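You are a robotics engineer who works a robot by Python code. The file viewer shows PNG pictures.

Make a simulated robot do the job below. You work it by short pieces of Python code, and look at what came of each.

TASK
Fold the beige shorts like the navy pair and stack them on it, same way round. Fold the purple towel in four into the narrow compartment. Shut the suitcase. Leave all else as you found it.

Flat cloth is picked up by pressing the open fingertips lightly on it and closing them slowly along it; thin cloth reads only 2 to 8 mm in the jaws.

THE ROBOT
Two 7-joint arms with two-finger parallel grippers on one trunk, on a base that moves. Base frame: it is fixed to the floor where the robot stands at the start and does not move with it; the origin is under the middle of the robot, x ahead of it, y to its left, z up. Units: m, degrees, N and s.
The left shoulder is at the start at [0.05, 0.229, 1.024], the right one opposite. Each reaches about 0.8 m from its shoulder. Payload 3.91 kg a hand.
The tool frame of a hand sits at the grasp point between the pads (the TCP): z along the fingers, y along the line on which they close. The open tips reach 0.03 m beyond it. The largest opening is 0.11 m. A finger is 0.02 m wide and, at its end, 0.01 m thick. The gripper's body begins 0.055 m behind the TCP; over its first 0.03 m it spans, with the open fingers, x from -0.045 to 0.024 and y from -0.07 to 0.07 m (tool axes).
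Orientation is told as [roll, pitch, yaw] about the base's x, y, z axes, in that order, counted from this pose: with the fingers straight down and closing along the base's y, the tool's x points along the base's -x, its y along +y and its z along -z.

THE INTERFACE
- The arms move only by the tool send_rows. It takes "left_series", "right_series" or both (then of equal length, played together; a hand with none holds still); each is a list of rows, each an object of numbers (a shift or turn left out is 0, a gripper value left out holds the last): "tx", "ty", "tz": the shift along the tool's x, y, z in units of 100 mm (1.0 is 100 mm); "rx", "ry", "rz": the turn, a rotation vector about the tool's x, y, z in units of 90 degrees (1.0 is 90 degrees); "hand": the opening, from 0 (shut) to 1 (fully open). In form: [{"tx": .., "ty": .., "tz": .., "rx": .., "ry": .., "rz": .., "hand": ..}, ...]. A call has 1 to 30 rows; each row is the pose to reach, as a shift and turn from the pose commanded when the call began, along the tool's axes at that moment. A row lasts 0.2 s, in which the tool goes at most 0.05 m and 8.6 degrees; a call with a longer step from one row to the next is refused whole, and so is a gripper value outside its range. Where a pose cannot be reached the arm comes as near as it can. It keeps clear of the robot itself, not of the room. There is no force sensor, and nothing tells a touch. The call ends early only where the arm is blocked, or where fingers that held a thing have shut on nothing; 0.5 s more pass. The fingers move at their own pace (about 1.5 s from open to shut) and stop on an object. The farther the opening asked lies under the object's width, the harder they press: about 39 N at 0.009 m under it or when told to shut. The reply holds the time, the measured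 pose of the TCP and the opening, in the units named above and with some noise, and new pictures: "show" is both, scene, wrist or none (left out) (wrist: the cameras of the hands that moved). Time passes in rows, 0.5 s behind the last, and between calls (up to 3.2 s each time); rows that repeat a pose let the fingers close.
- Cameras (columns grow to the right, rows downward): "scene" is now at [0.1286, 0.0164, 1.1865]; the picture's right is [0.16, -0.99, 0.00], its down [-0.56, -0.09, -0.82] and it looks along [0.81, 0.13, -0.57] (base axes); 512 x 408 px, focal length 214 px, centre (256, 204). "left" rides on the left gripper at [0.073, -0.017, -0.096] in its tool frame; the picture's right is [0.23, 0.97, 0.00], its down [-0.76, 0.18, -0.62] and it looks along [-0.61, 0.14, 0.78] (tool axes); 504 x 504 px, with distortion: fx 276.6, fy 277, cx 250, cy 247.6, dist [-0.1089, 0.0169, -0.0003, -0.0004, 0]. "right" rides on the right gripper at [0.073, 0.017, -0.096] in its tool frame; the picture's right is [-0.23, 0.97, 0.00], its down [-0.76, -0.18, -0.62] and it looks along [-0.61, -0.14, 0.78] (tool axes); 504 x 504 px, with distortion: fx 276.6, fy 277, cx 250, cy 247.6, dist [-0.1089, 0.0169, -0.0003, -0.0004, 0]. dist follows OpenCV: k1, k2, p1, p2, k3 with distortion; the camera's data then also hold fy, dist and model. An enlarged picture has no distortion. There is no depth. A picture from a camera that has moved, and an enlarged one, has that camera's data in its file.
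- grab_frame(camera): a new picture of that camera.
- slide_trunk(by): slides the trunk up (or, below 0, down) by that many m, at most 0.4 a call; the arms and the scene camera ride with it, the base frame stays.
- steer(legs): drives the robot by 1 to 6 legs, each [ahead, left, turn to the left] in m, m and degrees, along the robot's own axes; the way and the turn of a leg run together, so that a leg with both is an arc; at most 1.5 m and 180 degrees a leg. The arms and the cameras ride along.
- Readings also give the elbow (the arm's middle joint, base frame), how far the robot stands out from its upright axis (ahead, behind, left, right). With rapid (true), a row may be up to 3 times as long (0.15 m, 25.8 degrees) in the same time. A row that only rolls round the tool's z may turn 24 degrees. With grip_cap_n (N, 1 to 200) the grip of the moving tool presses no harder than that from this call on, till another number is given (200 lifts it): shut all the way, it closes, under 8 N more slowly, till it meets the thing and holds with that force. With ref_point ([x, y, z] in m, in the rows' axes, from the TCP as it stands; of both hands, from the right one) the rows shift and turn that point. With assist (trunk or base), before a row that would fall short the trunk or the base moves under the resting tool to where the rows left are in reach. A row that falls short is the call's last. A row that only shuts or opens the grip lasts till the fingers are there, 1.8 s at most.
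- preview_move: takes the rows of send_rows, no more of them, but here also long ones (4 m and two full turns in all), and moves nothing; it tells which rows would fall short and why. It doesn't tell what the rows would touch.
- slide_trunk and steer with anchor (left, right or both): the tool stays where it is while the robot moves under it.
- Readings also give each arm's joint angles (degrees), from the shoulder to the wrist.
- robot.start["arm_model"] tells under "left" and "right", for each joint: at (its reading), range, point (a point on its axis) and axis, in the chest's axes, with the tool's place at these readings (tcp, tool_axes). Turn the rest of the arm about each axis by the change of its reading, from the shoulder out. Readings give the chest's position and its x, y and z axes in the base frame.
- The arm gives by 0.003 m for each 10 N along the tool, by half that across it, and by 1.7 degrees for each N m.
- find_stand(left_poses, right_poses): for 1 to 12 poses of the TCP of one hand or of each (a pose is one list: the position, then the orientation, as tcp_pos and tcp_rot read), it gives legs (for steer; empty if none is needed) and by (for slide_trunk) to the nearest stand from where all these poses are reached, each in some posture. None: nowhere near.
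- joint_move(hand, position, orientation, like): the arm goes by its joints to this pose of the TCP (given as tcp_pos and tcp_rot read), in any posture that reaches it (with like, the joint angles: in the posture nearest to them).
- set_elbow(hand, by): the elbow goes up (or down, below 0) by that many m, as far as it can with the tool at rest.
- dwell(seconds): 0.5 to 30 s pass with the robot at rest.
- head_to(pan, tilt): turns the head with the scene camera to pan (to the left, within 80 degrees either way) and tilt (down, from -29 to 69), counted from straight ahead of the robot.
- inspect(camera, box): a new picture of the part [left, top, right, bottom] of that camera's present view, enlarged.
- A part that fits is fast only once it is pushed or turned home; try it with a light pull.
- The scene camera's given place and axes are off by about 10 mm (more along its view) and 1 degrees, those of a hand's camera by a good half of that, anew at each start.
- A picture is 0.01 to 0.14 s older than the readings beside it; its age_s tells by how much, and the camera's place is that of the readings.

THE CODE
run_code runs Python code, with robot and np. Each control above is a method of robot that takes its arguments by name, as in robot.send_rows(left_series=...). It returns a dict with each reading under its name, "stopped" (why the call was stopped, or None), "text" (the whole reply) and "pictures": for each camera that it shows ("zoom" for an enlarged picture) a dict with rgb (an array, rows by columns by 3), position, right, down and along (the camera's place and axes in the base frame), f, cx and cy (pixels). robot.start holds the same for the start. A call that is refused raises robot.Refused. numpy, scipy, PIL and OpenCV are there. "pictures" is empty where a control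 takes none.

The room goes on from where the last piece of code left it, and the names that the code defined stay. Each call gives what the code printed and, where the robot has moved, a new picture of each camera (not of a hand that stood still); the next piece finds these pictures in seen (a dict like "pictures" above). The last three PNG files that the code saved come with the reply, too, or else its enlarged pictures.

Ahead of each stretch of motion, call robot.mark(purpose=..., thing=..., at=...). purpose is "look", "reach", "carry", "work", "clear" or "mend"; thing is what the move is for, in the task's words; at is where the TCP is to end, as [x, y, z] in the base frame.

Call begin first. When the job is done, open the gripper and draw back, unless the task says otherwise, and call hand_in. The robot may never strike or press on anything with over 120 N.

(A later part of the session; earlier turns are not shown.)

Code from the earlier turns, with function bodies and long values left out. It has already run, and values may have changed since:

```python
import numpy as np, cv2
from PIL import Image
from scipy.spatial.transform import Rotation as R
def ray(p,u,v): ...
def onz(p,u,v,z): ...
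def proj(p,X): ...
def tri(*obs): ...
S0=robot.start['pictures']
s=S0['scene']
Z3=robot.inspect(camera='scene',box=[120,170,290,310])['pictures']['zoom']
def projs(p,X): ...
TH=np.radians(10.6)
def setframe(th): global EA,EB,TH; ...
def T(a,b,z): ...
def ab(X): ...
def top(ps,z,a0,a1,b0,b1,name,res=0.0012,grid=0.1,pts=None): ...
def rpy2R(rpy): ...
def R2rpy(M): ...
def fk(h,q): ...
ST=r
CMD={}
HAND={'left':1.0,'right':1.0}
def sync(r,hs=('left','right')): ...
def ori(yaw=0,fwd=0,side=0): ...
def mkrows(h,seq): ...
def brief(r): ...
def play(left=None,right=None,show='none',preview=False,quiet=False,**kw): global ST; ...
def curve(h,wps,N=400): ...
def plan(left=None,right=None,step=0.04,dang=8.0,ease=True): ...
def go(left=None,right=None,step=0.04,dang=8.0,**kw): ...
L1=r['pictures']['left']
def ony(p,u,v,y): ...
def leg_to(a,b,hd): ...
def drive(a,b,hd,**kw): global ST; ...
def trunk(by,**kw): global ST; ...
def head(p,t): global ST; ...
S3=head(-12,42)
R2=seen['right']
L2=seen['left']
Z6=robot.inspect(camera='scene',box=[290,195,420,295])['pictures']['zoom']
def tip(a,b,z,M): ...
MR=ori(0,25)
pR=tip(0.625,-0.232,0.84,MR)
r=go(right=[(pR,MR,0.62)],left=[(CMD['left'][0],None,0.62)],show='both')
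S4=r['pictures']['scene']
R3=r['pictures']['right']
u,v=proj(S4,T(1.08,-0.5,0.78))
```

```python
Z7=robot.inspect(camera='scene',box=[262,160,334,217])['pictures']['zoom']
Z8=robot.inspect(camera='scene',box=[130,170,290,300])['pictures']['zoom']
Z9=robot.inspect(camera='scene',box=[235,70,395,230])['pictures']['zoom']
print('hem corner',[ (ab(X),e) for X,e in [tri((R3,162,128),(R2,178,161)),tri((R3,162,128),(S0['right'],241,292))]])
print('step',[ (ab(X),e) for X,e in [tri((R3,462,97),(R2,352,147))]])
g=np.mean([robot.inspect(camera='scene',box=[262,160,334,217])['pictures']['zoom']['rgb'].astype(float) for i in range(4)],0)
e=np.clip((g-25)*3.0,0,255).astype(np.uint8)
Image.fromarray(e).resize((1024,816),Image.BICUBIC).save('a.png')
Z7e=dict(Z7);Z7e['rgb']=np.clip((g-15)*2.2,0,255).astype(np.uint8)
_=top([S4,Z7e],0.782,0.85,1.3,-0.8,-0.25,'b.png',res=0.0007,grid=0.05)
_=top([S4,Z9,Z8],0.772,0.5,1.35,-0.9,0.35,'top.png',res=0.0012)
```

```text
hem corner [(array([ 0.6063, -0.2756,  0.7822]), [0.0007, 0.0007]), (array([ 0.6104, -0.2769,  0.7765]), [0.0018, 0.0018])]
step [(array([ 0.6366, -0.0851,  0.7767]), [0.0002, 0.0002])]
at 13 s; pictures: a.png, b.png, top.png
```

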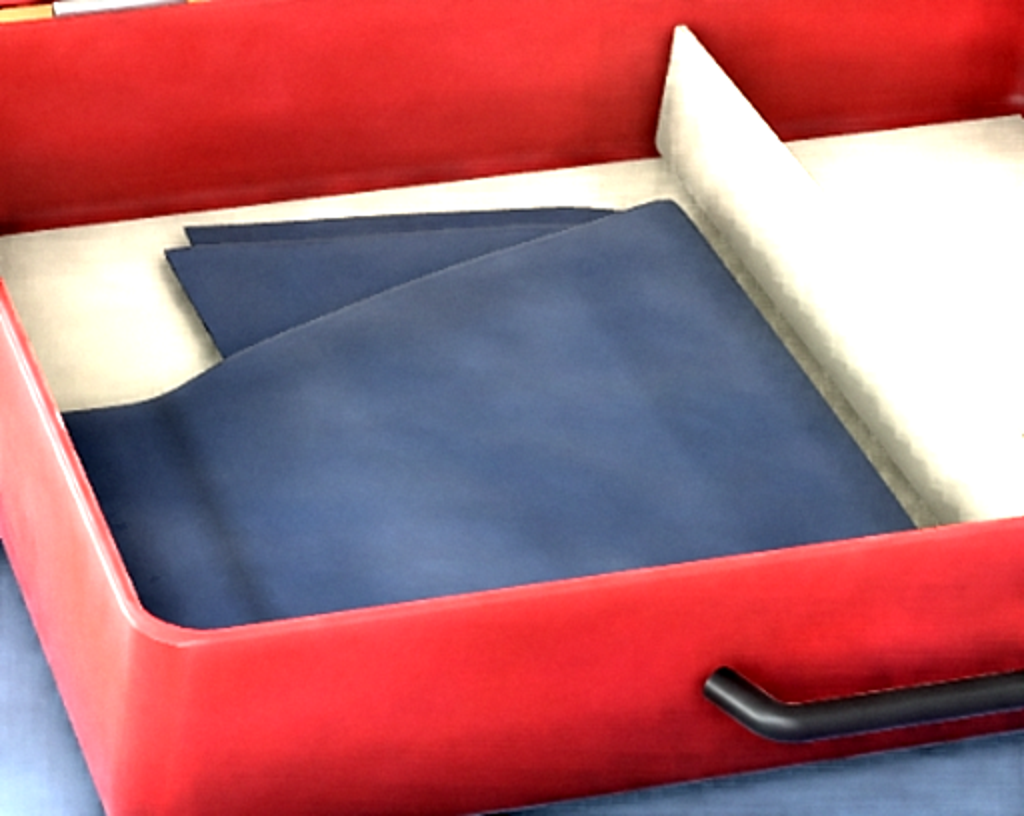

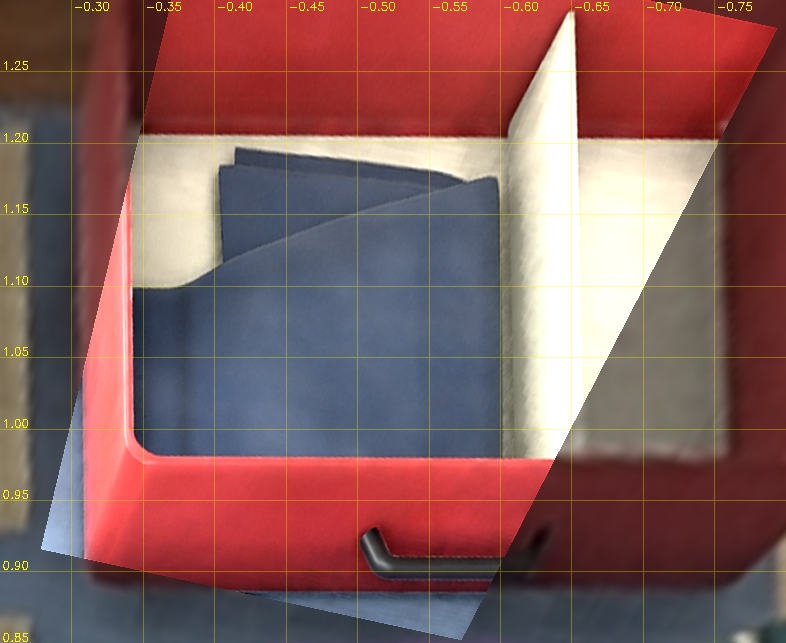

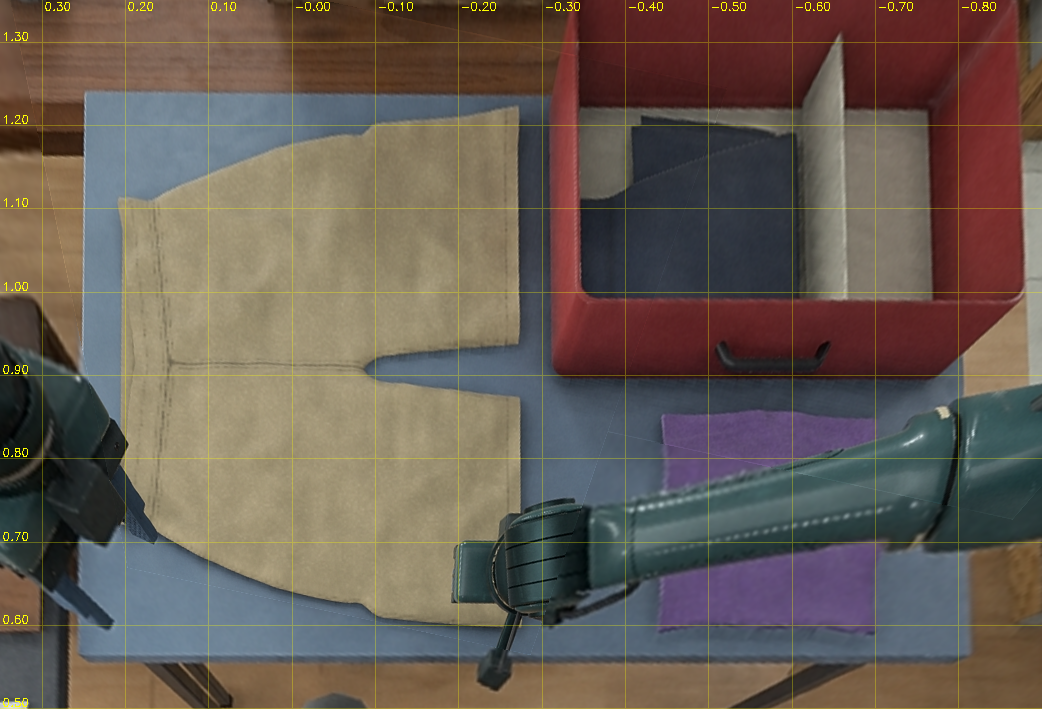

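```python
robot.mark(purpose='reach',thing='beige shorts',at=list(T(0.735,0.155,0.80)))
r=trunk(-0.2,anchor='both')
L3=robot.grab_frame(camera='left')['pictures']['left']
def RB(x,y,z):
    bx,by,hd=ST['robot x, y, heading'];c,s_=np.cos(np.radians(hd)),np.sin(np.radians(hd))
    return np.array([bx+c*x-s_*y,by+s_*x+c*y,z])
im=cv2.resize(L3['rgb'],(1008,1008),interpolation=cv2.INTER_CUBIC)
for x,c in((0.05,(255,0,0)),(0.1,(255,255,0)),(0.15,(0,255,0)),(0.2,(0,255,255))):
    for y in np.arange(-0.15,0.151,0.05):
        cv2.circle(im,tuple(int(2*k+.5) for k in proj(L3,RB(x,y,0.76))),3 if abs(y)>0.01 else 6,c,-1)
Image.fromarray(im).save('a.png')
```

```text
t=16.6 stopped=None
 left ab=[0.5446 0.1045 1.0209] rot=[-0.2, -0.2, -104.8] open=0.0686 q=[127.9, 53.1, -107.2, 119.6, 116.2, -91.4, -51.8] elb=[0.3959 0.3655 1.195 ]
 right ab=[ 0.6129 -0.2318  0.868 ] rot=[0.0, -25.0, 10.6] open=0.0683 q=[100.4, 40.7, -108.7, 124.7, -116.1, 74.0, -90.6] elb=[ 0.475  -0.5172  1.1141]
 base ab=[ 0.1789 -0.101 ] head=-0.0 chest z=1.076 out=[0.46, 0.3, 0.53, 0.48]
at 17 s; pictures: scene, a.png
```

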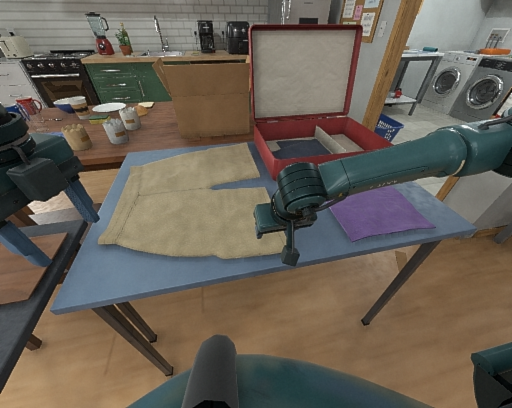

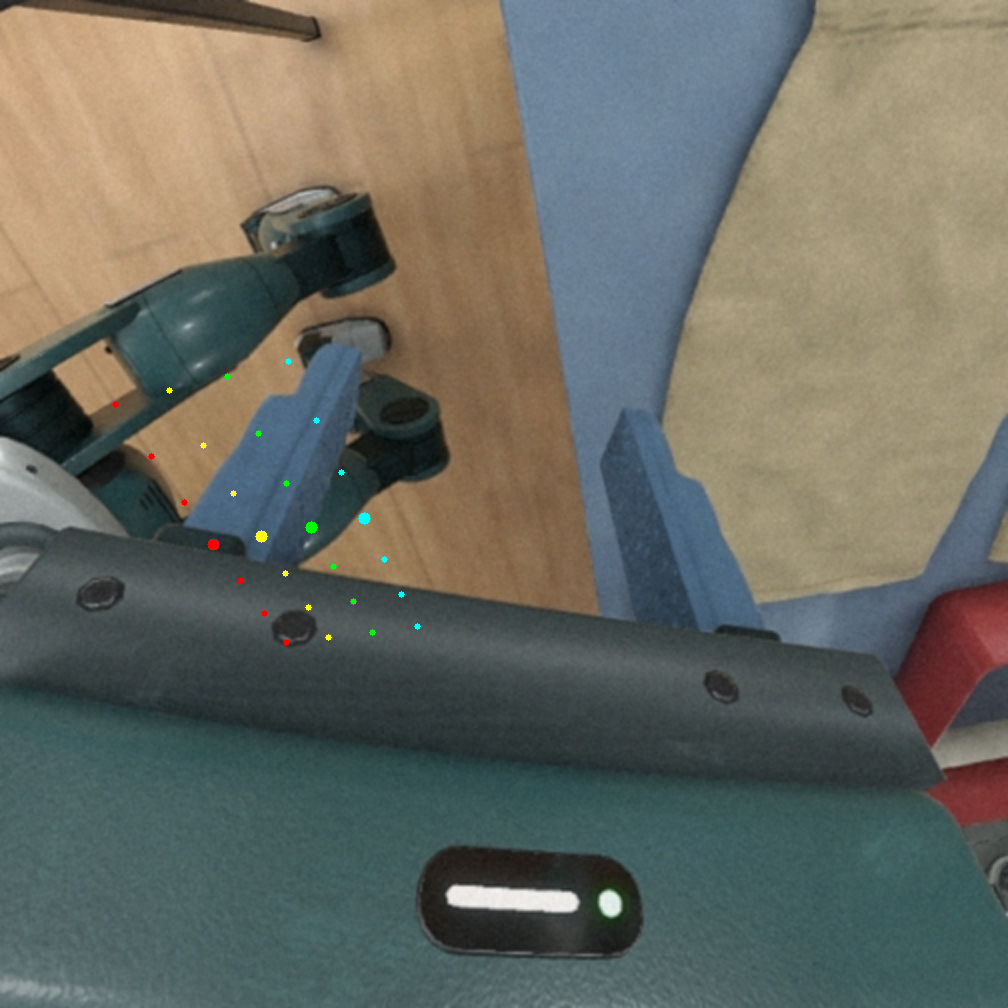

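```python
S5=seen['scene']
ML=ori(0,25)
pL=tip(0.735,0.152,0.84,ML)
robot.mark(purpose='reach',thing='beige shorts',at=list(pL))
pl=plan(left=[(pL,ML,0.62)],dang=8.3)
print(len(pl['left']))
r=play(**pl,preview=True)
r=play(**pl,show='both')
L4=r['pictures']['left'];S6=r['pictures']['scene']
```

```text
16
every row is in reach
t=20.2 stopped=None
 left ab=[0.7219 0.1524 0.8657] rot=[0.2, -24.9, 10.7] open=0.0686 q=[108.9, 49.5, -121.6, 102.9, 76.0, -56.3, 59.2] elb=[0.4395 0.3533 1.133 ]
 right ab=[ 0.6127 -0.2319  0.8673] rot=[0.0, -25.0, 10.6] open=0.0683 q=[100.6, 40.7, -108.6, 124.7, -115.8, 74.1, -90.7] elb=[ 0.475  -0.5171  1.112 ]
 base ab=[ 0.1789 -0.101 ] head=-0.0 chest z=1.073 out=[0.56, 0.3, 0.52, 0.48]
at 20 s; pictures: scene, left
```

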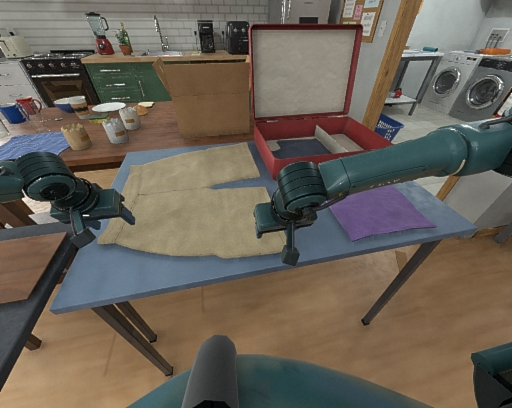

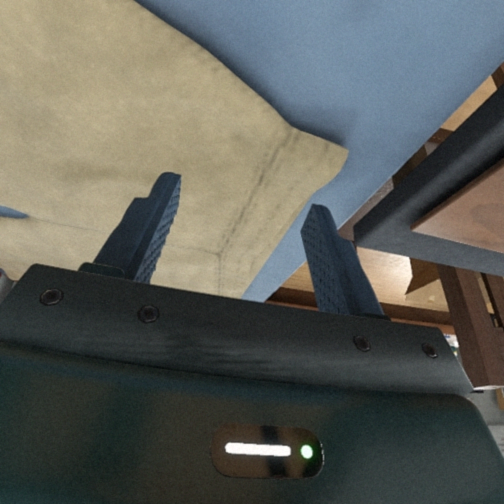

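```python
R4=robot.grab_frame(camera='right')['pictures']['right']
ZL4=robot.inspect(camera='left',box=[130,90,380,340])['pictures']['zoom']
ZR4=robot.inspect(camera='right',box=[130,90,380,340])['pictures']['zoom']
Z10=robot.inspect(camera='scene',box=[90,130,290,290])['pictures']['zoom']
Image.fromarray(np.hstack([ZL4['rgb'],ZR4['rgb']])).save('a.png')
_=top([L4,ZL4],0.775,0.55,1.0,-0.15,0.3,'t1.png',res=0.0009,grid=0.05)
_=top([R4,ZR4],0.775,0.55,1.0,-0.4,0.05,'t2.png',res=0.0009,grid=0.05)
Image.fromarray(np.hstack([np.array(Image.open('t1.png')),np.array(Image.open('t2.png'))])).save('b.png')
Image.fromarray(Z10['rgb']).resize((1024,816),Image.BICUBIC).save('c.png')
import os;os.remove('t1.png');os.remove('t2.png')
print(ZL4['rgb'].shape)
```

```text
(504, 504, 3)
at 20 s; pictures: a.png, b.png, c.png
```

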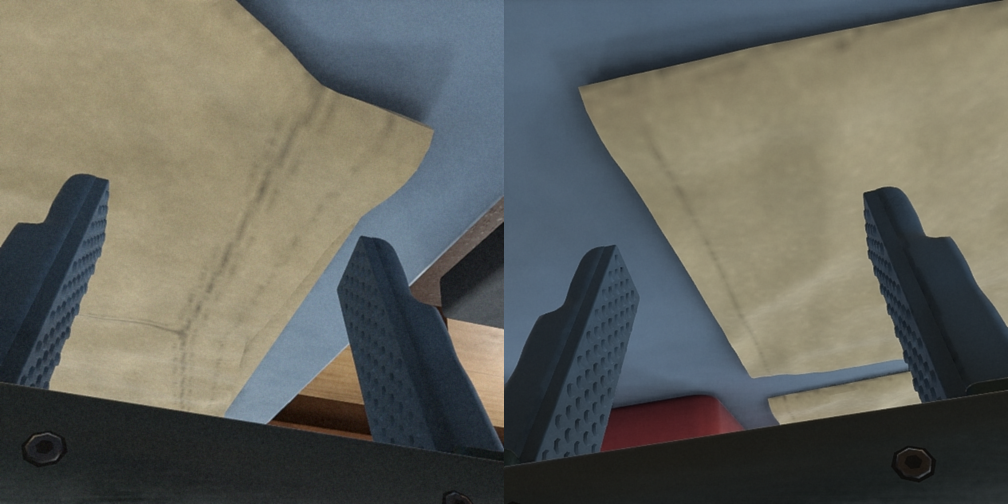

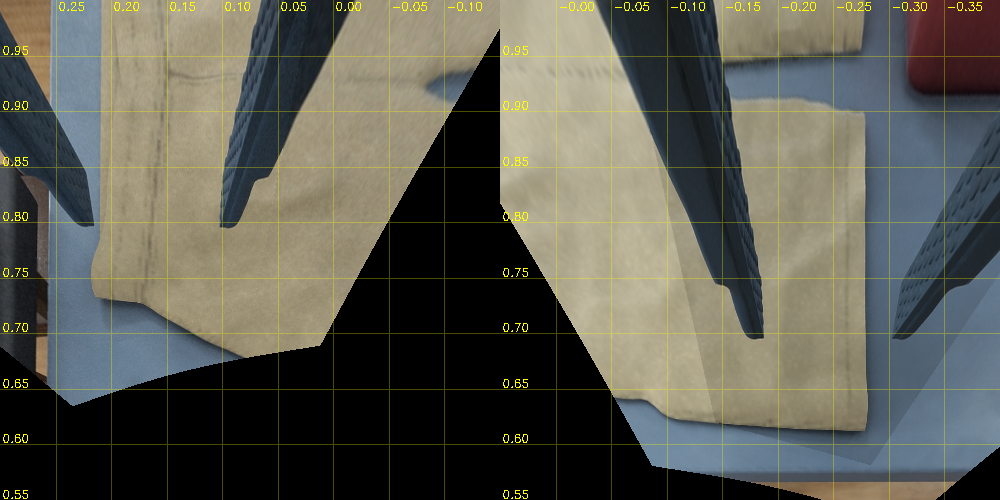

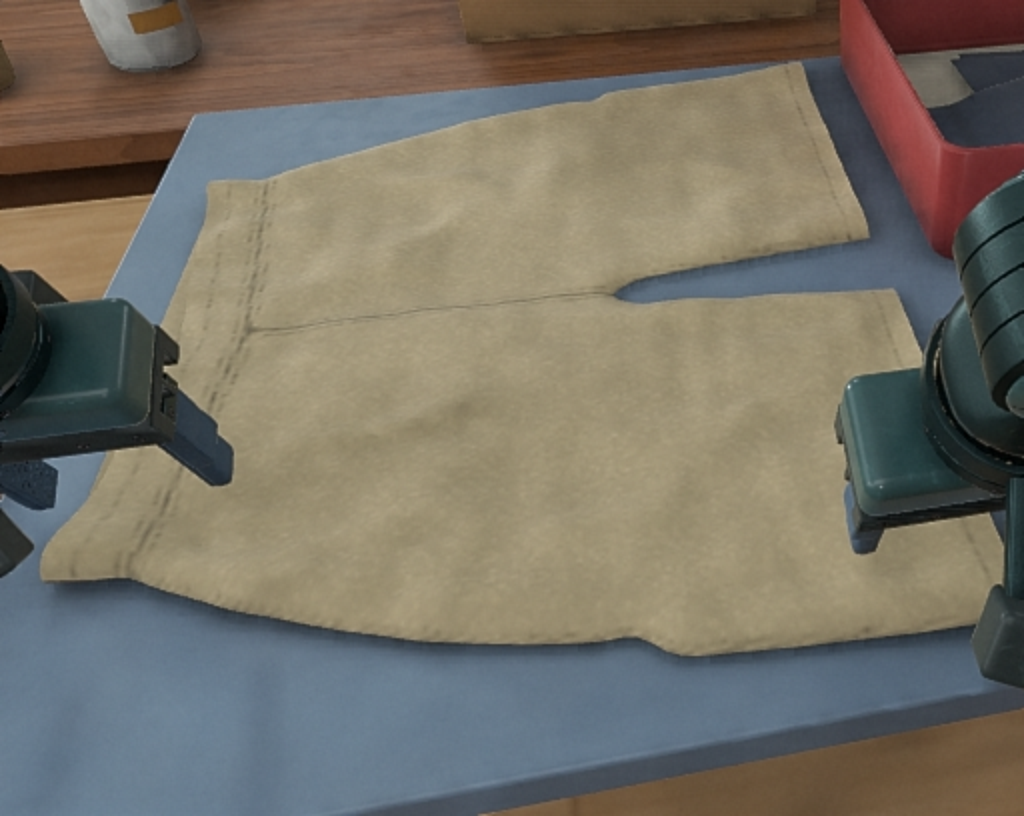

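```python
from scipy.optimize import least_squares
def h2(u,v): return ((u+.5)/2-.5,(v+.5)/2-.5)
def z0(u,v): return (150+(u+.5)*200/512-.5,100+(v+.5)*200/512-.5)
OBS=[]
def add(cam,p,d,f=None,sig=1.0):
    for k,uv in d.items(): OBS.append((cam,p,k,np.array(f(*uv) if f else uv,float),sig))
add('scene',Z10,dict(W1=(42,580),W2=(208,182),J=(247,332),C=(614,294),H2=(893,290),H3=(870,238),H4=(800,62),St=(636,637),TF=(193,116),WB1=(130,578)),h2,1.2)
add('scene',Z3,dict(W1=(68,296),W2=(90,117),J=(126,184),C=(278,157),H2=(397,148),H3=(382,124),H4=(345,43),St=(312,298),TF=(70,84),WB1=(103,293)),None,1.5)
add('scene',s,dict(W1=(103,268),W2=(150,153),J=(170,201),C=(310,204),H1=(497,324),H3=(419,194),H4=(389,131),St=(328,313),TF=(138,133),TN=(28,357)),z0,0.7)
add('scene',S5,dict(TN=(51,309)),None,1)
add('left',S0['left'],dict(TN=(320,237)),None,1.5)
add('left',ZL4,dict(W1=(433,129),WB1=(323,85),J=(186,333)),None,3)
add('left',L4,dict(C=(28,217)),None,2)
add('left',L1,dict(H1=(434,288)),None,1.5)
add('left',L2,dict(H1=(318,310)),None,2)
add('left',L3,dict(H2=(922,575),H3=(990,560)),h2,1.5)
add('right',ZR4,dict(H1=(75,87),H2=(248,378),H3=(264,397)),None,2)
add('right',R2,dict(H1=(178,161),St=(352,147)),None,1.2)
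add('right',R3,dict(St=(462,97)),None,1.5)
add('right',S0['right'],dict(H1=(241,292),St=(367,266)),None,1.2)
def toolpt(h,x,y,z,r=None):
    r=r or ST;return np.array(r[h+'_tcp_pos'])+rpy2R(r[h+'_tcp_rot'])@np.array([x,y,z])
w=0.0343
FIX=[('left',ZL4,toolpt('left',0.01,w,0.03),(360,237),4),('left',ZL4,toolpt('left',-0.01,w,0.03),(338,289),4),('left',ZL4,toolpt('left',0.01,-w,0.03),(108,180),4),
     ('right',ZR4,toolpt('right',0.01,-w,0.03),(112,246),4),('right',ZR4,toolpt('right',-0.01,-w,0.03),(135,298),4),('right',ZR4,toolpt('right',0.01,w,0.03),(360,193),4)]
for c,p,X,uv,sg in FIX: print(c,proj(p,X),uv)
CAL={c:np.zeros(6) for c in('scene','left','right')}
def cor(p,cam,x=None):
    x=CAL[cam] if x is None else x
    B=np.array([p['right'],p['down'],p['along']]).T;B2=B@R.from_rotvec(x[3:]).as_matrix()
    q=dict(p);q['position']=np.array(p['position'])+B@x[:3];q['right'],q['down'],q['along']=B2.T;return q
def bundle():
    names=sorted({o[2] for o in OBS});cams=list(CAL)
    X0=[tri(*[(o[1],*o[3]) for o in OBS if o[2]==n])[0] for n in names]
    def res(x):
        C={c:x[6*i:6*i+6] for i,c in enumerate(cams)};P=x[18:].reshape(-1,3);o=[]
        for c,p,k,uv,sg in OBS: o+=list((proj(cor(p,c,C[c]),P[names.index(k)])-uv)/sg)
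        for c,p,X,uv,sg in FIX: o+=list((proj(cor(p,c,C[c]),X)-uv)/sg)
        for c in cams:
            k=1 if c=='scene' else .55
            o+=list(C[c][:3]/(0.007*k))+list(C[c][3:]/(np.radians(0.7)*k))
        return np.array(o)
    sol=least_squares(res,np.r_[np.zeros(18),np.ravel(X0)],loss='soft_l1',x_scale=0.01)
    for i,c in enumerate(cams): CAL[c]=sol.x[6*i:6*i+6];print(c,CAL[c][:3],np.degrees(CAL[c][3:]))
    P=dict(zip(names,sol.x[18:].reshape(-1,3)))
    for n in names: print(n,ab(P[n]))
    print('rms',np.sqrt(np.mean(sol.fun**2)));return P
PT=bundle()
```

```text
left [370.5668 241.1894] (360, 237)
left [345.0972 298.7281] (338, 289)
left [117.6345 187.4359] (108, 180)
right [109.4024 240.4643] (112, 246)
right [134.9387 297.8025] (135, 298)
right [361.0005 187.0629] (360, 193)
scene [-0.0021  0.0069 -0.009 ] [ 1.3056 -0.1813  0.227 ]
left [ 0.0014  0.001  -0.0018] [-0.4859  0.2551 -0.0182]
right [ 0.0001 -0.0006 -0.0039] [0.0487 0.1838 0.1927]
C [ 0.9265 -0.0826  0.7763]
H1 [ 0.6042 -0.2729  0.7826]
H2 [ 0.8805 -0.2719  0.7815]
H3 [ 0.9548 -0.2715  0.7759]
H4 [ 1.2222 -0.269   0.7949]
J [0.9276 0.1526 0.7824]
St [ 0.6365 -0.0797  0.7744]
TF [1.2658 0.2613 0.7801]
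TN [0.5682 0.2541 0.779 ]
W1 [0.7213 0.2089 0.7916]
W2 [1.1099 0.2098 0.7972]
WB1 [0.7263 0.1744 0.7778]
rms 0.6455412381292628
at 20 s; pictures: none, as the robot has not moved
```

```python
def tipnow(h,r=None): return ab(toolpt(h,0,0,0.03,r))
def lag(h): return (np.array(ST[h+'_tcp_pos'])-CMD[h][0])
robot.mark(purpose='reach',thing='beige shorts',at=list(tip(0.635,-0.218,0.783,MR)))
r=go(left=[(tip(0.75,0.151,0.791,ML),ML,0.62)],right=[(tip(0.635,-0.218,0.791,MR),MR,0.62)],step=0.02)
print(ab(lag('left')),ab(lag('right')))
def press(hs,want=0.0012,stepz=0.0025,maxd=0.02,base=None):
    base=base or {h:0.0 for h in hs};done=set();d=0
    while len(done)<len(hs) and d<maxd:
        mv={h:[(CMD[h][0]-np.array([0,0,stepz]),CMD[h][1],HAND[h])] for h in hs if h not in done}
        r=play(**mv,quiet=True);d+=stepz
        for h in mv:
            l=lag(h)[2]-base[h];print(h,'cmd tip z %.4f'%(CMD[h][0]+0.03*CMD[h][1][:,2])[2],'tip',tipnow(h),'lag %.4f'%l,ST[h+'_tcp_rot'],ST['chest position'][2])
            if l>want: done.add(h)
        if r['stopped']: break
press(('left','right'),maxd=0.0124,base={h:lag(h)[2] for h in('left','right')})
```

```text
t=21.4 stopped=None
 left ab=[0.7364 0.1514 0.8162] rot=[0.3, -24.9, 10.5] open=0.0686 q=[102.4, 45.9, -123.1, 97.3, 72.2, -50.6, 60.7] elb=[0.4584 0.3396 1.1129]
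 right ab=[ 0.6223 -0.2182  0.8177] rot=[-0.1, -25.0, 10.6] open=0.0683 q=[94.1, 36.3, -111.5, 119.7, -123.1, 71.1, -87.8] elb=[ 0.4908 -0.4978  1.086 ]
 base ab=[ 0.1789 -0.101 ] head=-0.0 chest z=1.074 out=[0.58, 0.3, 0.51, 0.46]
[-0.0009  0.0004 -0.002 ] [-0.     -0.0002 -0.0005]
left cmd tip z 0.7885 tip [0.749  0.1517 0.7872] lag 0.0007 [0.3, -24.9, 10.6] 1.0743
right cmd tip z 0.7885 tip [ 0.635  -0.2186  0.7883] lag 0.0003 [-0.1, -25.0, 10.6] 1.0743
left cmd tip z 0.7860 tip [0.749  0.1514 0.7859] lag 0.0019 [0.3, -25.0, 10.5] 1.0744
right cmd tip z 0.7860 tip [ 0.6348 -0.2185  0.7854] lag -0.0001 [-0.1, -25.0, 10.6] 1.0744
right cmd tip z 0.7835 tip [ 0.635  -0.2185  0.7848] lag 0.0017 [-0.1, -25.2, 10.6] 1.0744
at 23 s; pictures: scene, right, left
```

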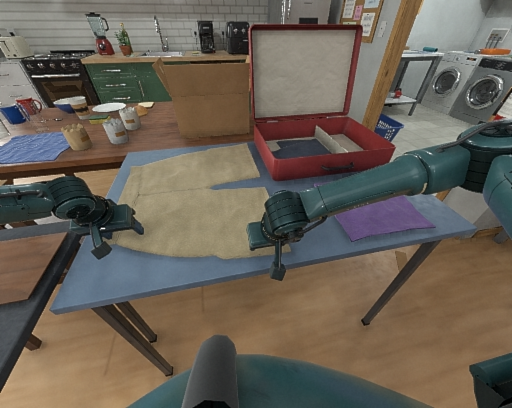

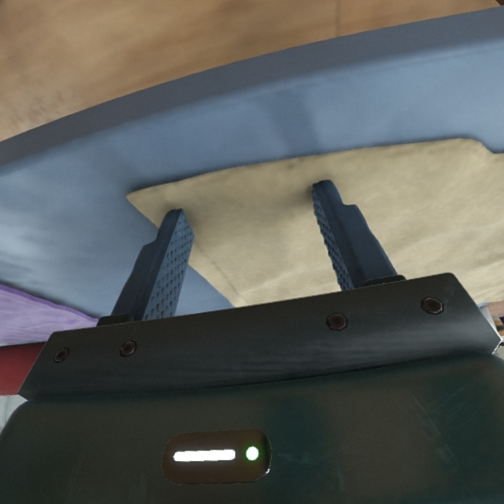

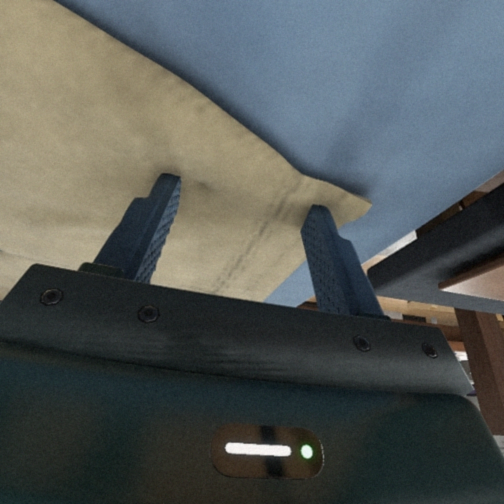

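```python
def closeseq(h,shift,n=8,end=0.013,hold=3):
    p,M=CMD[h];g0=HAND[h];out=[]
    for i in range(1,n+1):
        g=g0+(end/0.11-g0)*i/n;out.append((p+shift*(g0-g)/g0,M,g))
    out+=[(p+shift*(1-0.2*end/0.11/g0),M,0.0)]*hold
    return out
robot.mark(purpose='work',thing='beige shorts',at=list(CMD['right'][0]+EB*0.03))
r=play(left=closeseq('left',-EB*0.030),right=closeseq('right',EB*0.030),show='both')
```

```text
t=25.6 stopped=None
 left ab=[0.7365 0.1229 0.8131] rot=[0.4, -25.0, 10.7] open=0.0045 q=[101.0, 42.1, -121.7, 97.3, 70.3, -52.2, 65.5] elb=[0.4728 0.3236 1.1101]
 right ab=[ 0.6224 -0.19    0.8122] rot=[0.1, -25.2, 10.4] open=0.0050 q=[92.4, 30.9, -110.4, 117.2, -123.6, 72.4, -84.8] elb=[ 0.5066 -0.4732  1.0789]
 base ab=[ 0.1789 -0.101 ] head=-0.0 chest z=1.074 out=[0.58, 0.3, 0.5, 0.43]
at 26 s; pictures: scene, right, left
```

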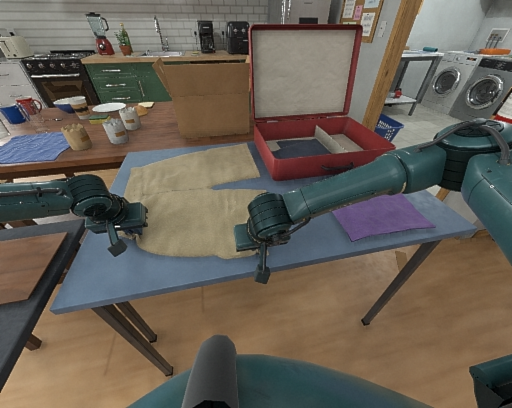

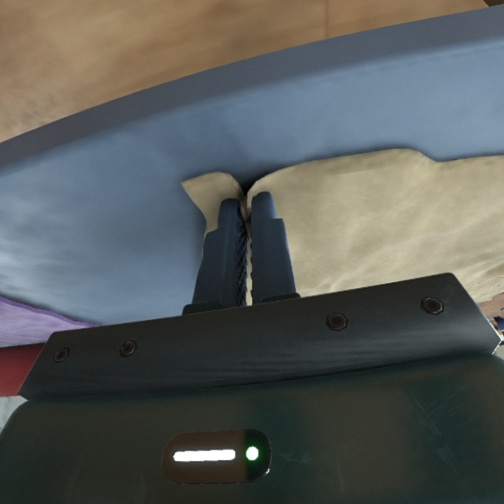

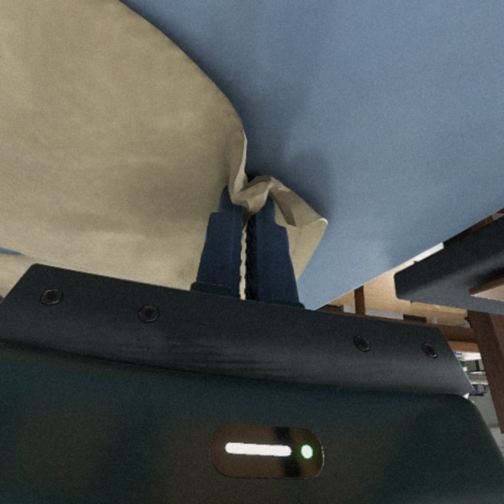

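```python
print('leg top',ab(onz(cor(S5,'scene'),100,310,0.745)),'leg foot',ab(onz(cor(S5,'scene'),170,375,0.0)))
bL,bR=0.122,-0.189;Z0=0.785
robot.mark(purpose='work',thing='beige shorts',at=list(tip(0.808,bR,Z0+0.23,MR)))
r=go(left=[(tip(a+0.008,bL,Z0+z,ML),ML) for a,z in((0.75,0.04),(0.78,0.095),(0.83,0.135))],
     right=[(tip(a+0.008,bR,Z0+z,MR),MR) for a,z in((0.642,0.065),(0.70,0.155),(0.80,0.23))],step=0.025,show='both')
```

```text
leg top [0.5667 0.1781 0.745 ] leg foot [0.6055 0.2245 0.    ]
t=28.9 stopped=None
 left ab=[0.8252 0.1219 0.9447] rot=[0.3, -24.8, 10.7] open=0.0042 q=[108.0, 32.8, -113.0, 72.9, 91.9, -63.1, 41.1] elb=[0.4933 0.2813 1.1501]
 right ab=[ 0.7941 -0.189   1.0414] rot=[0.0, -25.1, 10.7] open=0.0050 q=[108.9, 18.7, -94.8, 70.6, -93.2, 81.6, -128.0] elb=[ 0.5151 -0.4107  1.17  ]
 base ab=[ 0.1789 -0.101 ] head=-0.0 chest z=1.074 out=[0.67, 0.3, 0.45, 0.37]
at 30 s; pictures: scene, right, left
```

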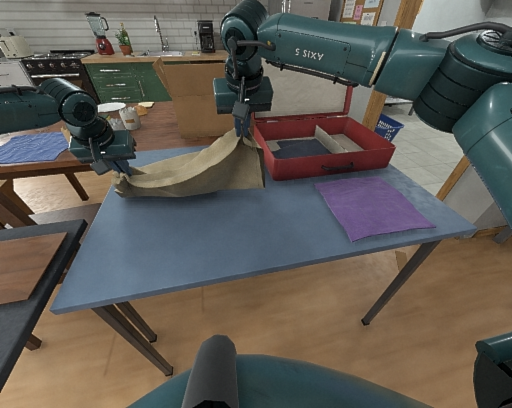

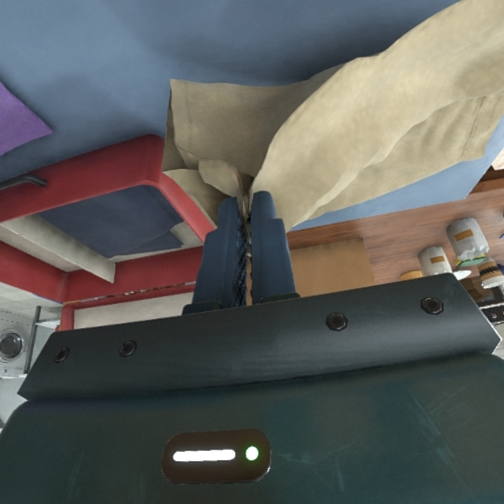

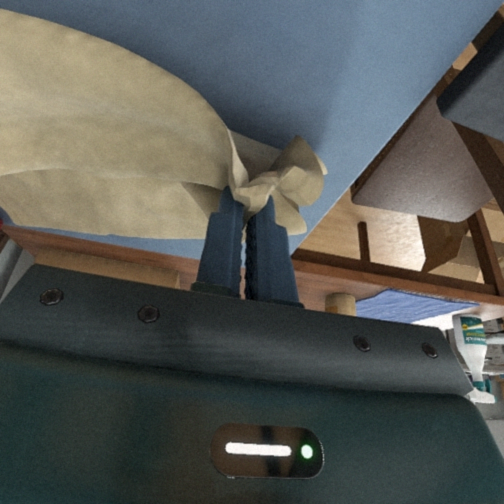

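```python
robot.mark(purpose='work',thing='beige shorts',at=list(tip(0.99,bR,Z0+0.23,MR)))
r=drive(0.25,-0.12,17,anchor='both')
print(tipnow('left'),tipnow('right'))
if not r['stopped']:
    r=drive(0.42,-0.12,17)
    print(tipnow('left'),tipnow('right'))
```

```text
leg [ 0.068 -0.029 17.   ] took 4.3
t=33.2 stopped=None
 left ab=[0.8245 0.1187 0.9456] rot=[0.1, -25.0, 10.6] open=0.0042 q=[106.9, 18.3, -109.4, 73.7, 93.6, -61.6, 39.8] elb=[0.4885 0.2729 1.1552]
 right ab=[ 0.7932 -0.1919  1.0417] rot=[-0.3, -25.0, 10.6] open=0.0050 q=[116.2, 47.5, -97.2, 106.2, -93.8, 90.5, -106.1] elb=[ 0.6205 -0.4734  1.1711]
 base ab=[ 0.2521 -0.112 ] head=16.6 chest z=1.074 out=[0.64, 0.3, 0.38, 0.5]
[0.8372 0.1187 0.9184] [ 0.8059 -0.192   1.0145]
leg [ 0.158 -0.056  0.4  ] took 2.2
t=35.4 stopped=None
 left ab=[0.9927 0.1129 0.9451] rot=[0.1, -25.0, 11.0] open=0.0042 q=[106.9, 18.3, -109.4, 73.7, 93.5, -61.6, 39.8] elb=[0.6557 0.2639 1.1549]
 right ab=[ 0.9639 -0.1976  1.0412] rot=[-0.3, -24.9, 11.1] open=0.0050 q=[116.2, 47.5, -97.2, 106.2, -93.8, 90.4, -106.1] elb=[ 0.792  -0.481   1.1711]
 base ab=[ 0.4212 -0.1262] head=17.1 chest z=1.074 out=[0.64, 0.3, 0.38, 0.5]
[1.0054 0.1131 0.9179] [ 0.9765 -0.1976  1.014 ]
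at 36 s; pictures: scene, right, left
```

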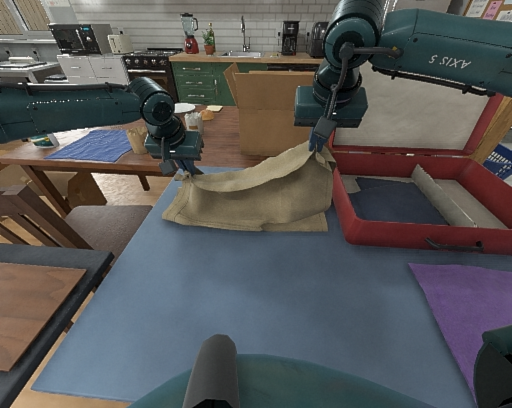

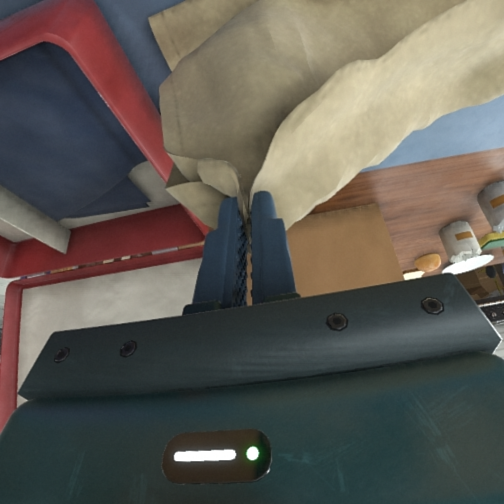

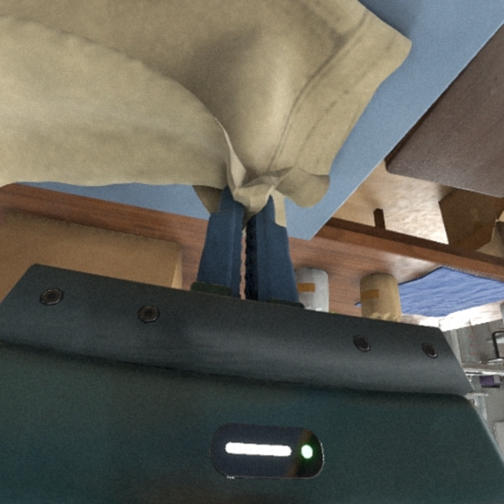

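```python
Rr=cor(seen['right'],'right');Ll=cor(seen['left'],'left');Ss=cor(seen['scene'],'scene')
print('H3',ab(onz(Rr,150,20,0.782)),'waist fold',ab(onz(Ll,410,42,0.785)),'scene',ab(onz(Ss,327,231,0.78)),ab(onz(Ss,162,217,0.785)))
ML2=ori(0,33);MR2=ori(0,33)
pl=plan(left=[(tip(1.06,bL,Z0+0.105,ori(0,28)),ori(0,28)),(tip(1.092,bL,Z0+0.06,ML2),ML2),(tip(1.106,bL,Z0+0.028,ML2),ML2)],
        right=[(tip(1.10,bR,Z0+0.19,ori(0,28)),ori(0,28)),(tip(1.185,bR,Z0+0.105,MR2),MR2),(tip(1.220,bR,Z0+0.032,MR2),MR2)],step=0.03)
r=play(**pl,preview=True)
if 'every row' in r['text']:
    robot.mark(purpose='work',thing='beige shorts',at=list(pl['right'][-1][0]))
    r=play(**pl,show='both')
    Zs=robot.inspect(camera='scene',box=[150,110,370,260])['pictures']['zoom']
```

```text
H3 [ 0.9563 -0.2696  0.782 ] waist fold [0.956  0.2075 0.785 ] scene [ 0.9499 -0.2703  0.78  ] [0.9611 0.2063 0.785 ]
every row is in reach
t=40.2 stopped=None
 left ab=[1.0894 0.1218 0.8387] rot=[-0.3, -33.3, 10.6] open=0.0042 q=[88.6, 3.3, -108.8, 39.4, 90.8, -45.7, 24.2] elb=[0.6998 0.1937 1.0599]
 right ab=[ 1.2041 -0.1888  0.842 ] rot=[0.1, -33.0, 10.5] open=0.0050 q=[86.4, 21.9, -100.6, 40.1, -105.5, 54.0, -135.9] elb=[ 0.8467 -0.3416  1.052 ]
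 base ab=[ 0.4185 -0.1337] head=16.9 chest z=1.074 out=[0.76, 0.3, 0.3, 0.38]
at 40 s; pictures: scene, right, left, 063_zoom.png
```

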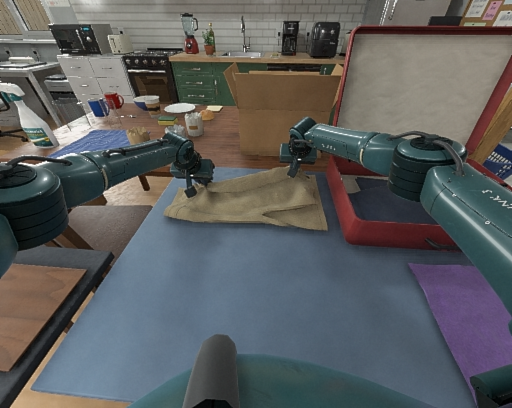

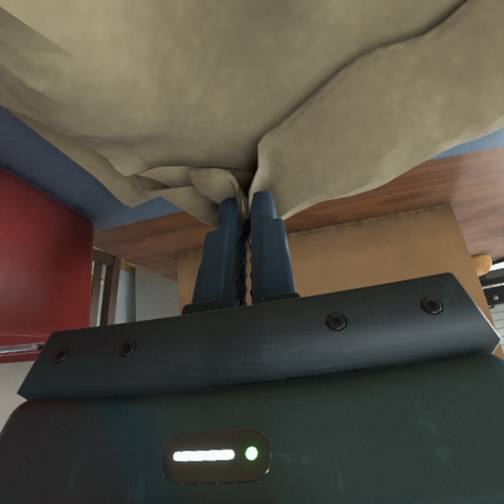

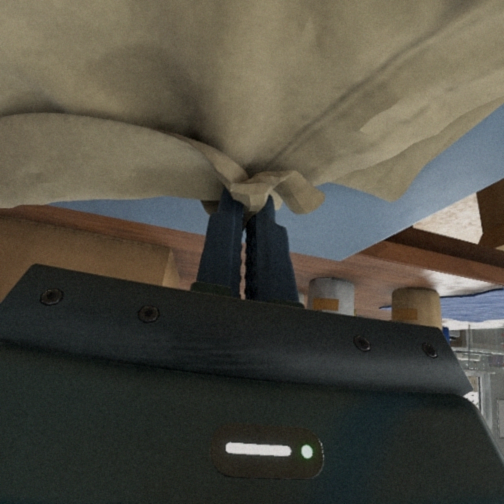

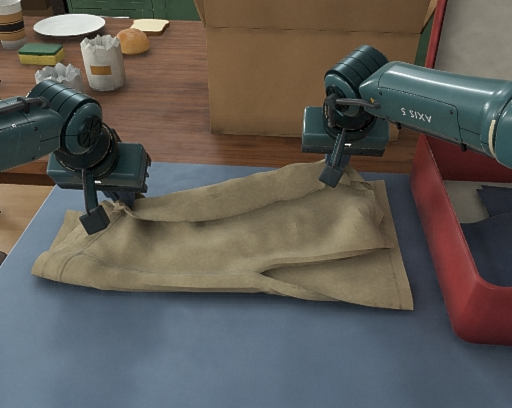

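```python
def stop(z=0.785,box=None,name='top.png',rng=(0.8,1.35,-0.4,0.3),res=0.0008,grid=0.05,n=2):
    a0,a1,b0,b1=rng
    P=cor(robot.grab_frame(camera='scene')['pictures']['scene'],'scene')
    uv=np.array([proj(P,T(a,b,z)) for a in(a0,a1) for b in(b0,b1)])
    box=box or [int(max(0,uv[:,0].min())),int(max(0,uv[:,1].min())),int(min(512,uv[:,0].max())),int(min(408,uv[:,1].max()))]
    ps=[P];xs=np.linspace(box[0],box[2],n+1).astype(int)
    for i in range(n): ps.append(cor(robot.inspect(camera='scene',box=[int(xs[i]),box[1],int(xs[i+1]),box[3]])['pictures']['zoom'],'scene'))
    top(ps,z,*rng,name,res=res,grid=grid);return ps
ps=stop(0.787)
Za=robot.inspect(camera='scene',box=[155,160,255,240])['pictures']['zoom']
Zb=robot.inspect(camera='scene',box=[240,155,340,235])['pictures']['zoom']
Image.fromarray(np.hstack([Za['rgb'],Zb['rgb']])).save('a.png')
```

```text
at 40 s; pictures: top.png, a.png
```

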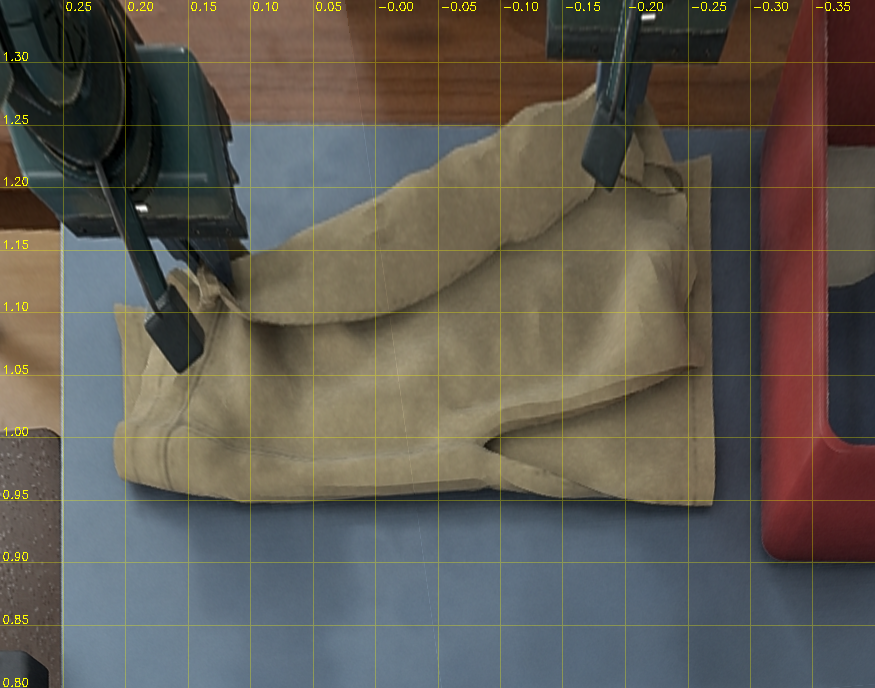

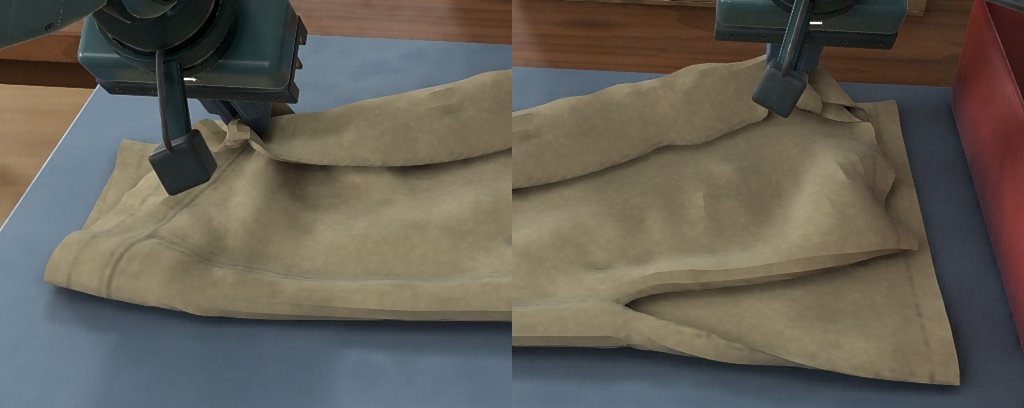

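```python
M12=ori(0,12);M0=ori(0,0);M20=ori(0,20)
pl=plan(left=[(tip(1.03,bL,Z0+0.10,M20),M20),(tip(0.925,bL,Z0+0.115,M0),M0),(tip(0.91,bL,Z0+0.10,M0),M0),(tip(0.975,bL,Z0+0.09,M0),M0),(tip(1.015,bL,Z0+0.06,M12),M12)],
        right=[(tip(1.09,bR,Z0+0.16,M20),M20),(tip(0.93,bR,Z0+0.215,M0),M0),(tip(0.91,bR,Z0+0.20,M0),M0),(tip(1.03,bR,Z0+0.16,M0),M0),(tip(1.105,bR,Z0+0.09,M12),M12)],step=0.03)
print(len(pl['left']))
r=play(**pl,preview=True)
if 'every row' in r['text']:
    robot.mark(purpose='mend',thing='beige shorts',at=list(pl['right'][-1][0]))
    r=play(**pl,show='both')
    ps=stop(0.787)
    Zs=robot.inspect(camera='scene',box=[150,110,370,260])['pictures']['zoom'];Image.fromarray(Zs['rgb']).resize((1024,816),Image.BICUBIC).save('a.png')
```

```text
21
every row is in reach
t=45.6 stopped=None
 left ab=[1.0088 0.1219 0.8744] rot=[0.0, -11.8, 10.5] open=0.0042 q=[96.5, 8.6, -108.3, 51.0, 101.2, -70.0, 24.1] elb=[0.6896 0.2209 1.103 ]
 right ab=[ 1.0983 -0.1883  0.9047] rot=[0.1, -11.9, 10.5] open=0.0050 q=[96.1, 31.9, -98.6, 62.5, -91.7, 79.5, -131.8] elb=[ 0.8406 -0.3954  1.1001]
 base ab=[ 0.4185 -0.1337] head=16.9 chest z=1.075 out=[0.67, 0.3, 0.33, 0.44]
at 46 s; pictures: scene, right, left, top.png, a.png
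```

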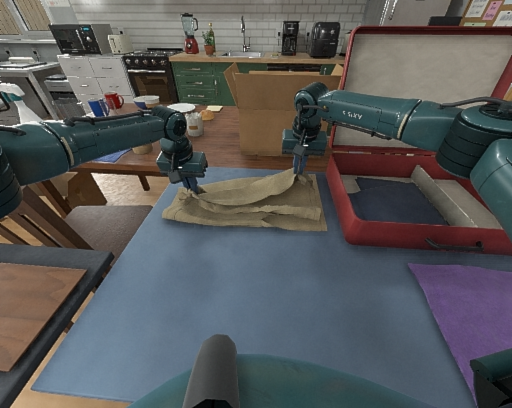

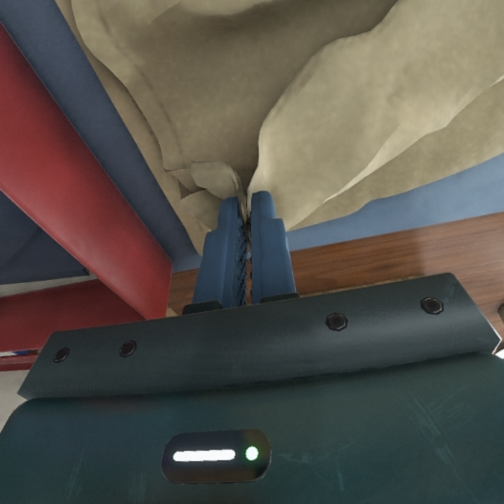

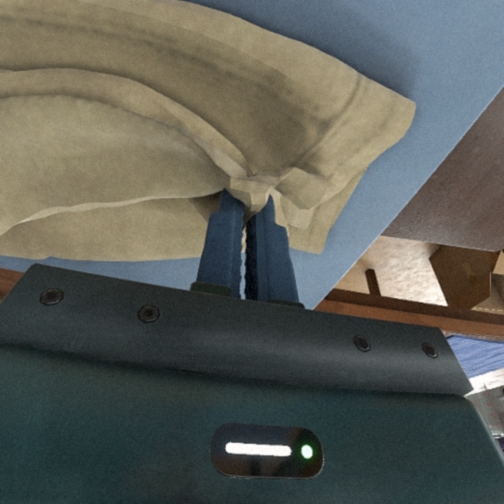

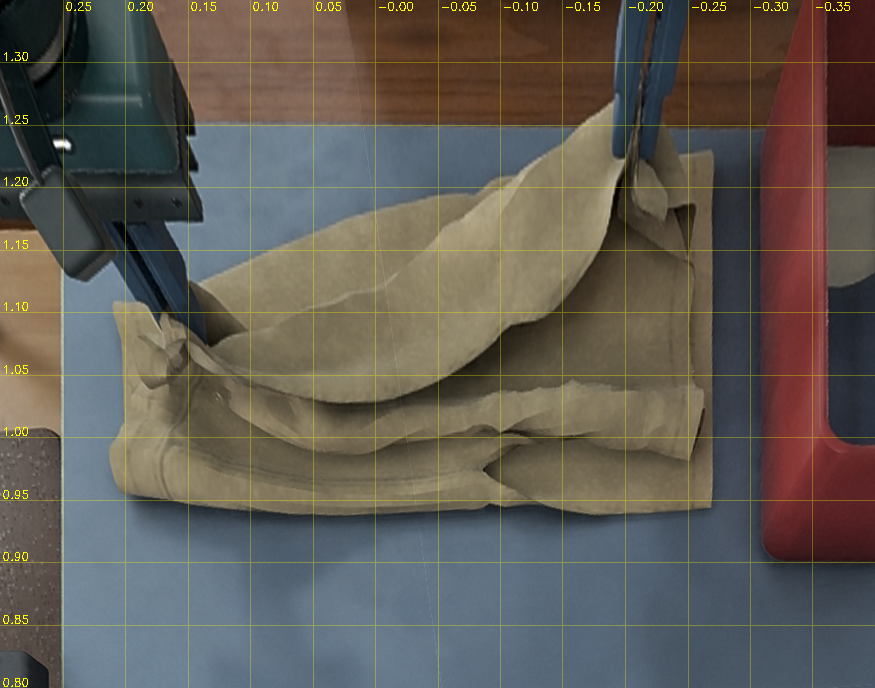

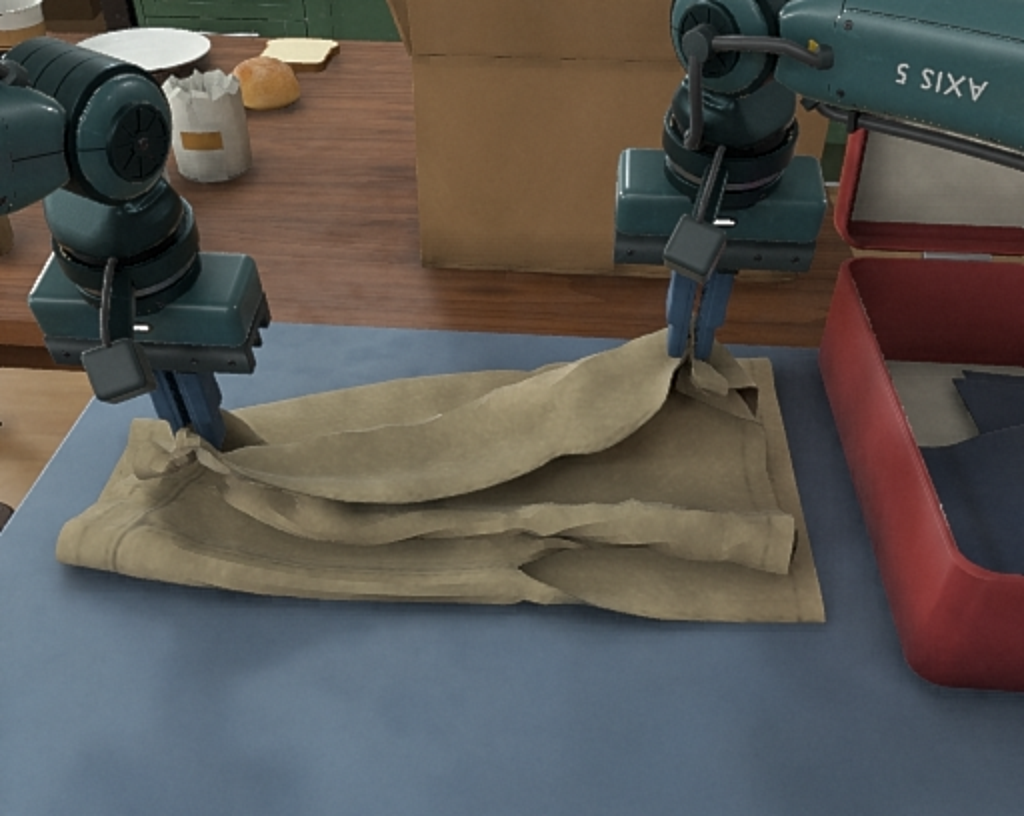

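```python
M15=ori(0,15)
pl=plan(left=[(tip(0.985,bL,Z0+0.13,M12),M12),(tip(0.935,bL,Z0+0.16,M15),M15),(tip(0.865,bL,Z0+0.14,M15),M15)],
        right=[(tip(1.04,bR,Z0+0.225,M15),M15),(tip(0.94,bR,Z0+0.275,M20),M20),(tip(0.835,bR,Z0+0.245,M20),M20)],step=0.03)
r=play(**pl,preview=True)
if 'every row' in r['text']:
    robot.mark(purpose='mend',thing='beige shorts',at=list(pl['right'][-1][0]))
    r=play(**pl,show='both')
    ps=stop(0.783)
```

```text
every row is in reach
t=49.0 stopped=None
 left ab=[0.8563 0.1219 0.9543] rot=[-0.2, -14.9, 10.7] open=0.0042 q=[114.4, 34.3, -109.1, 103.2, 97.2, -71.0, 49.9] elb=[0.5914 0.3279 1.178 ]
 right ab=[ 0.8242 -0.1889  1.0589] rot=[0.0, -20.0, 10.7] open=0.0050 q=[122.9, 47.7, -90.3, 126.2, -77.9, 98.1, -85.4] elb=[ 0.7793 -0.4854  1.195 ]
 base ab=[ 0.4185 -0.1337] head=16.9 chest z=1.074 out=[0.52, 0.3, 0.45, 0.5]
at 51 s; pictures: scene, right, left, top.png
```

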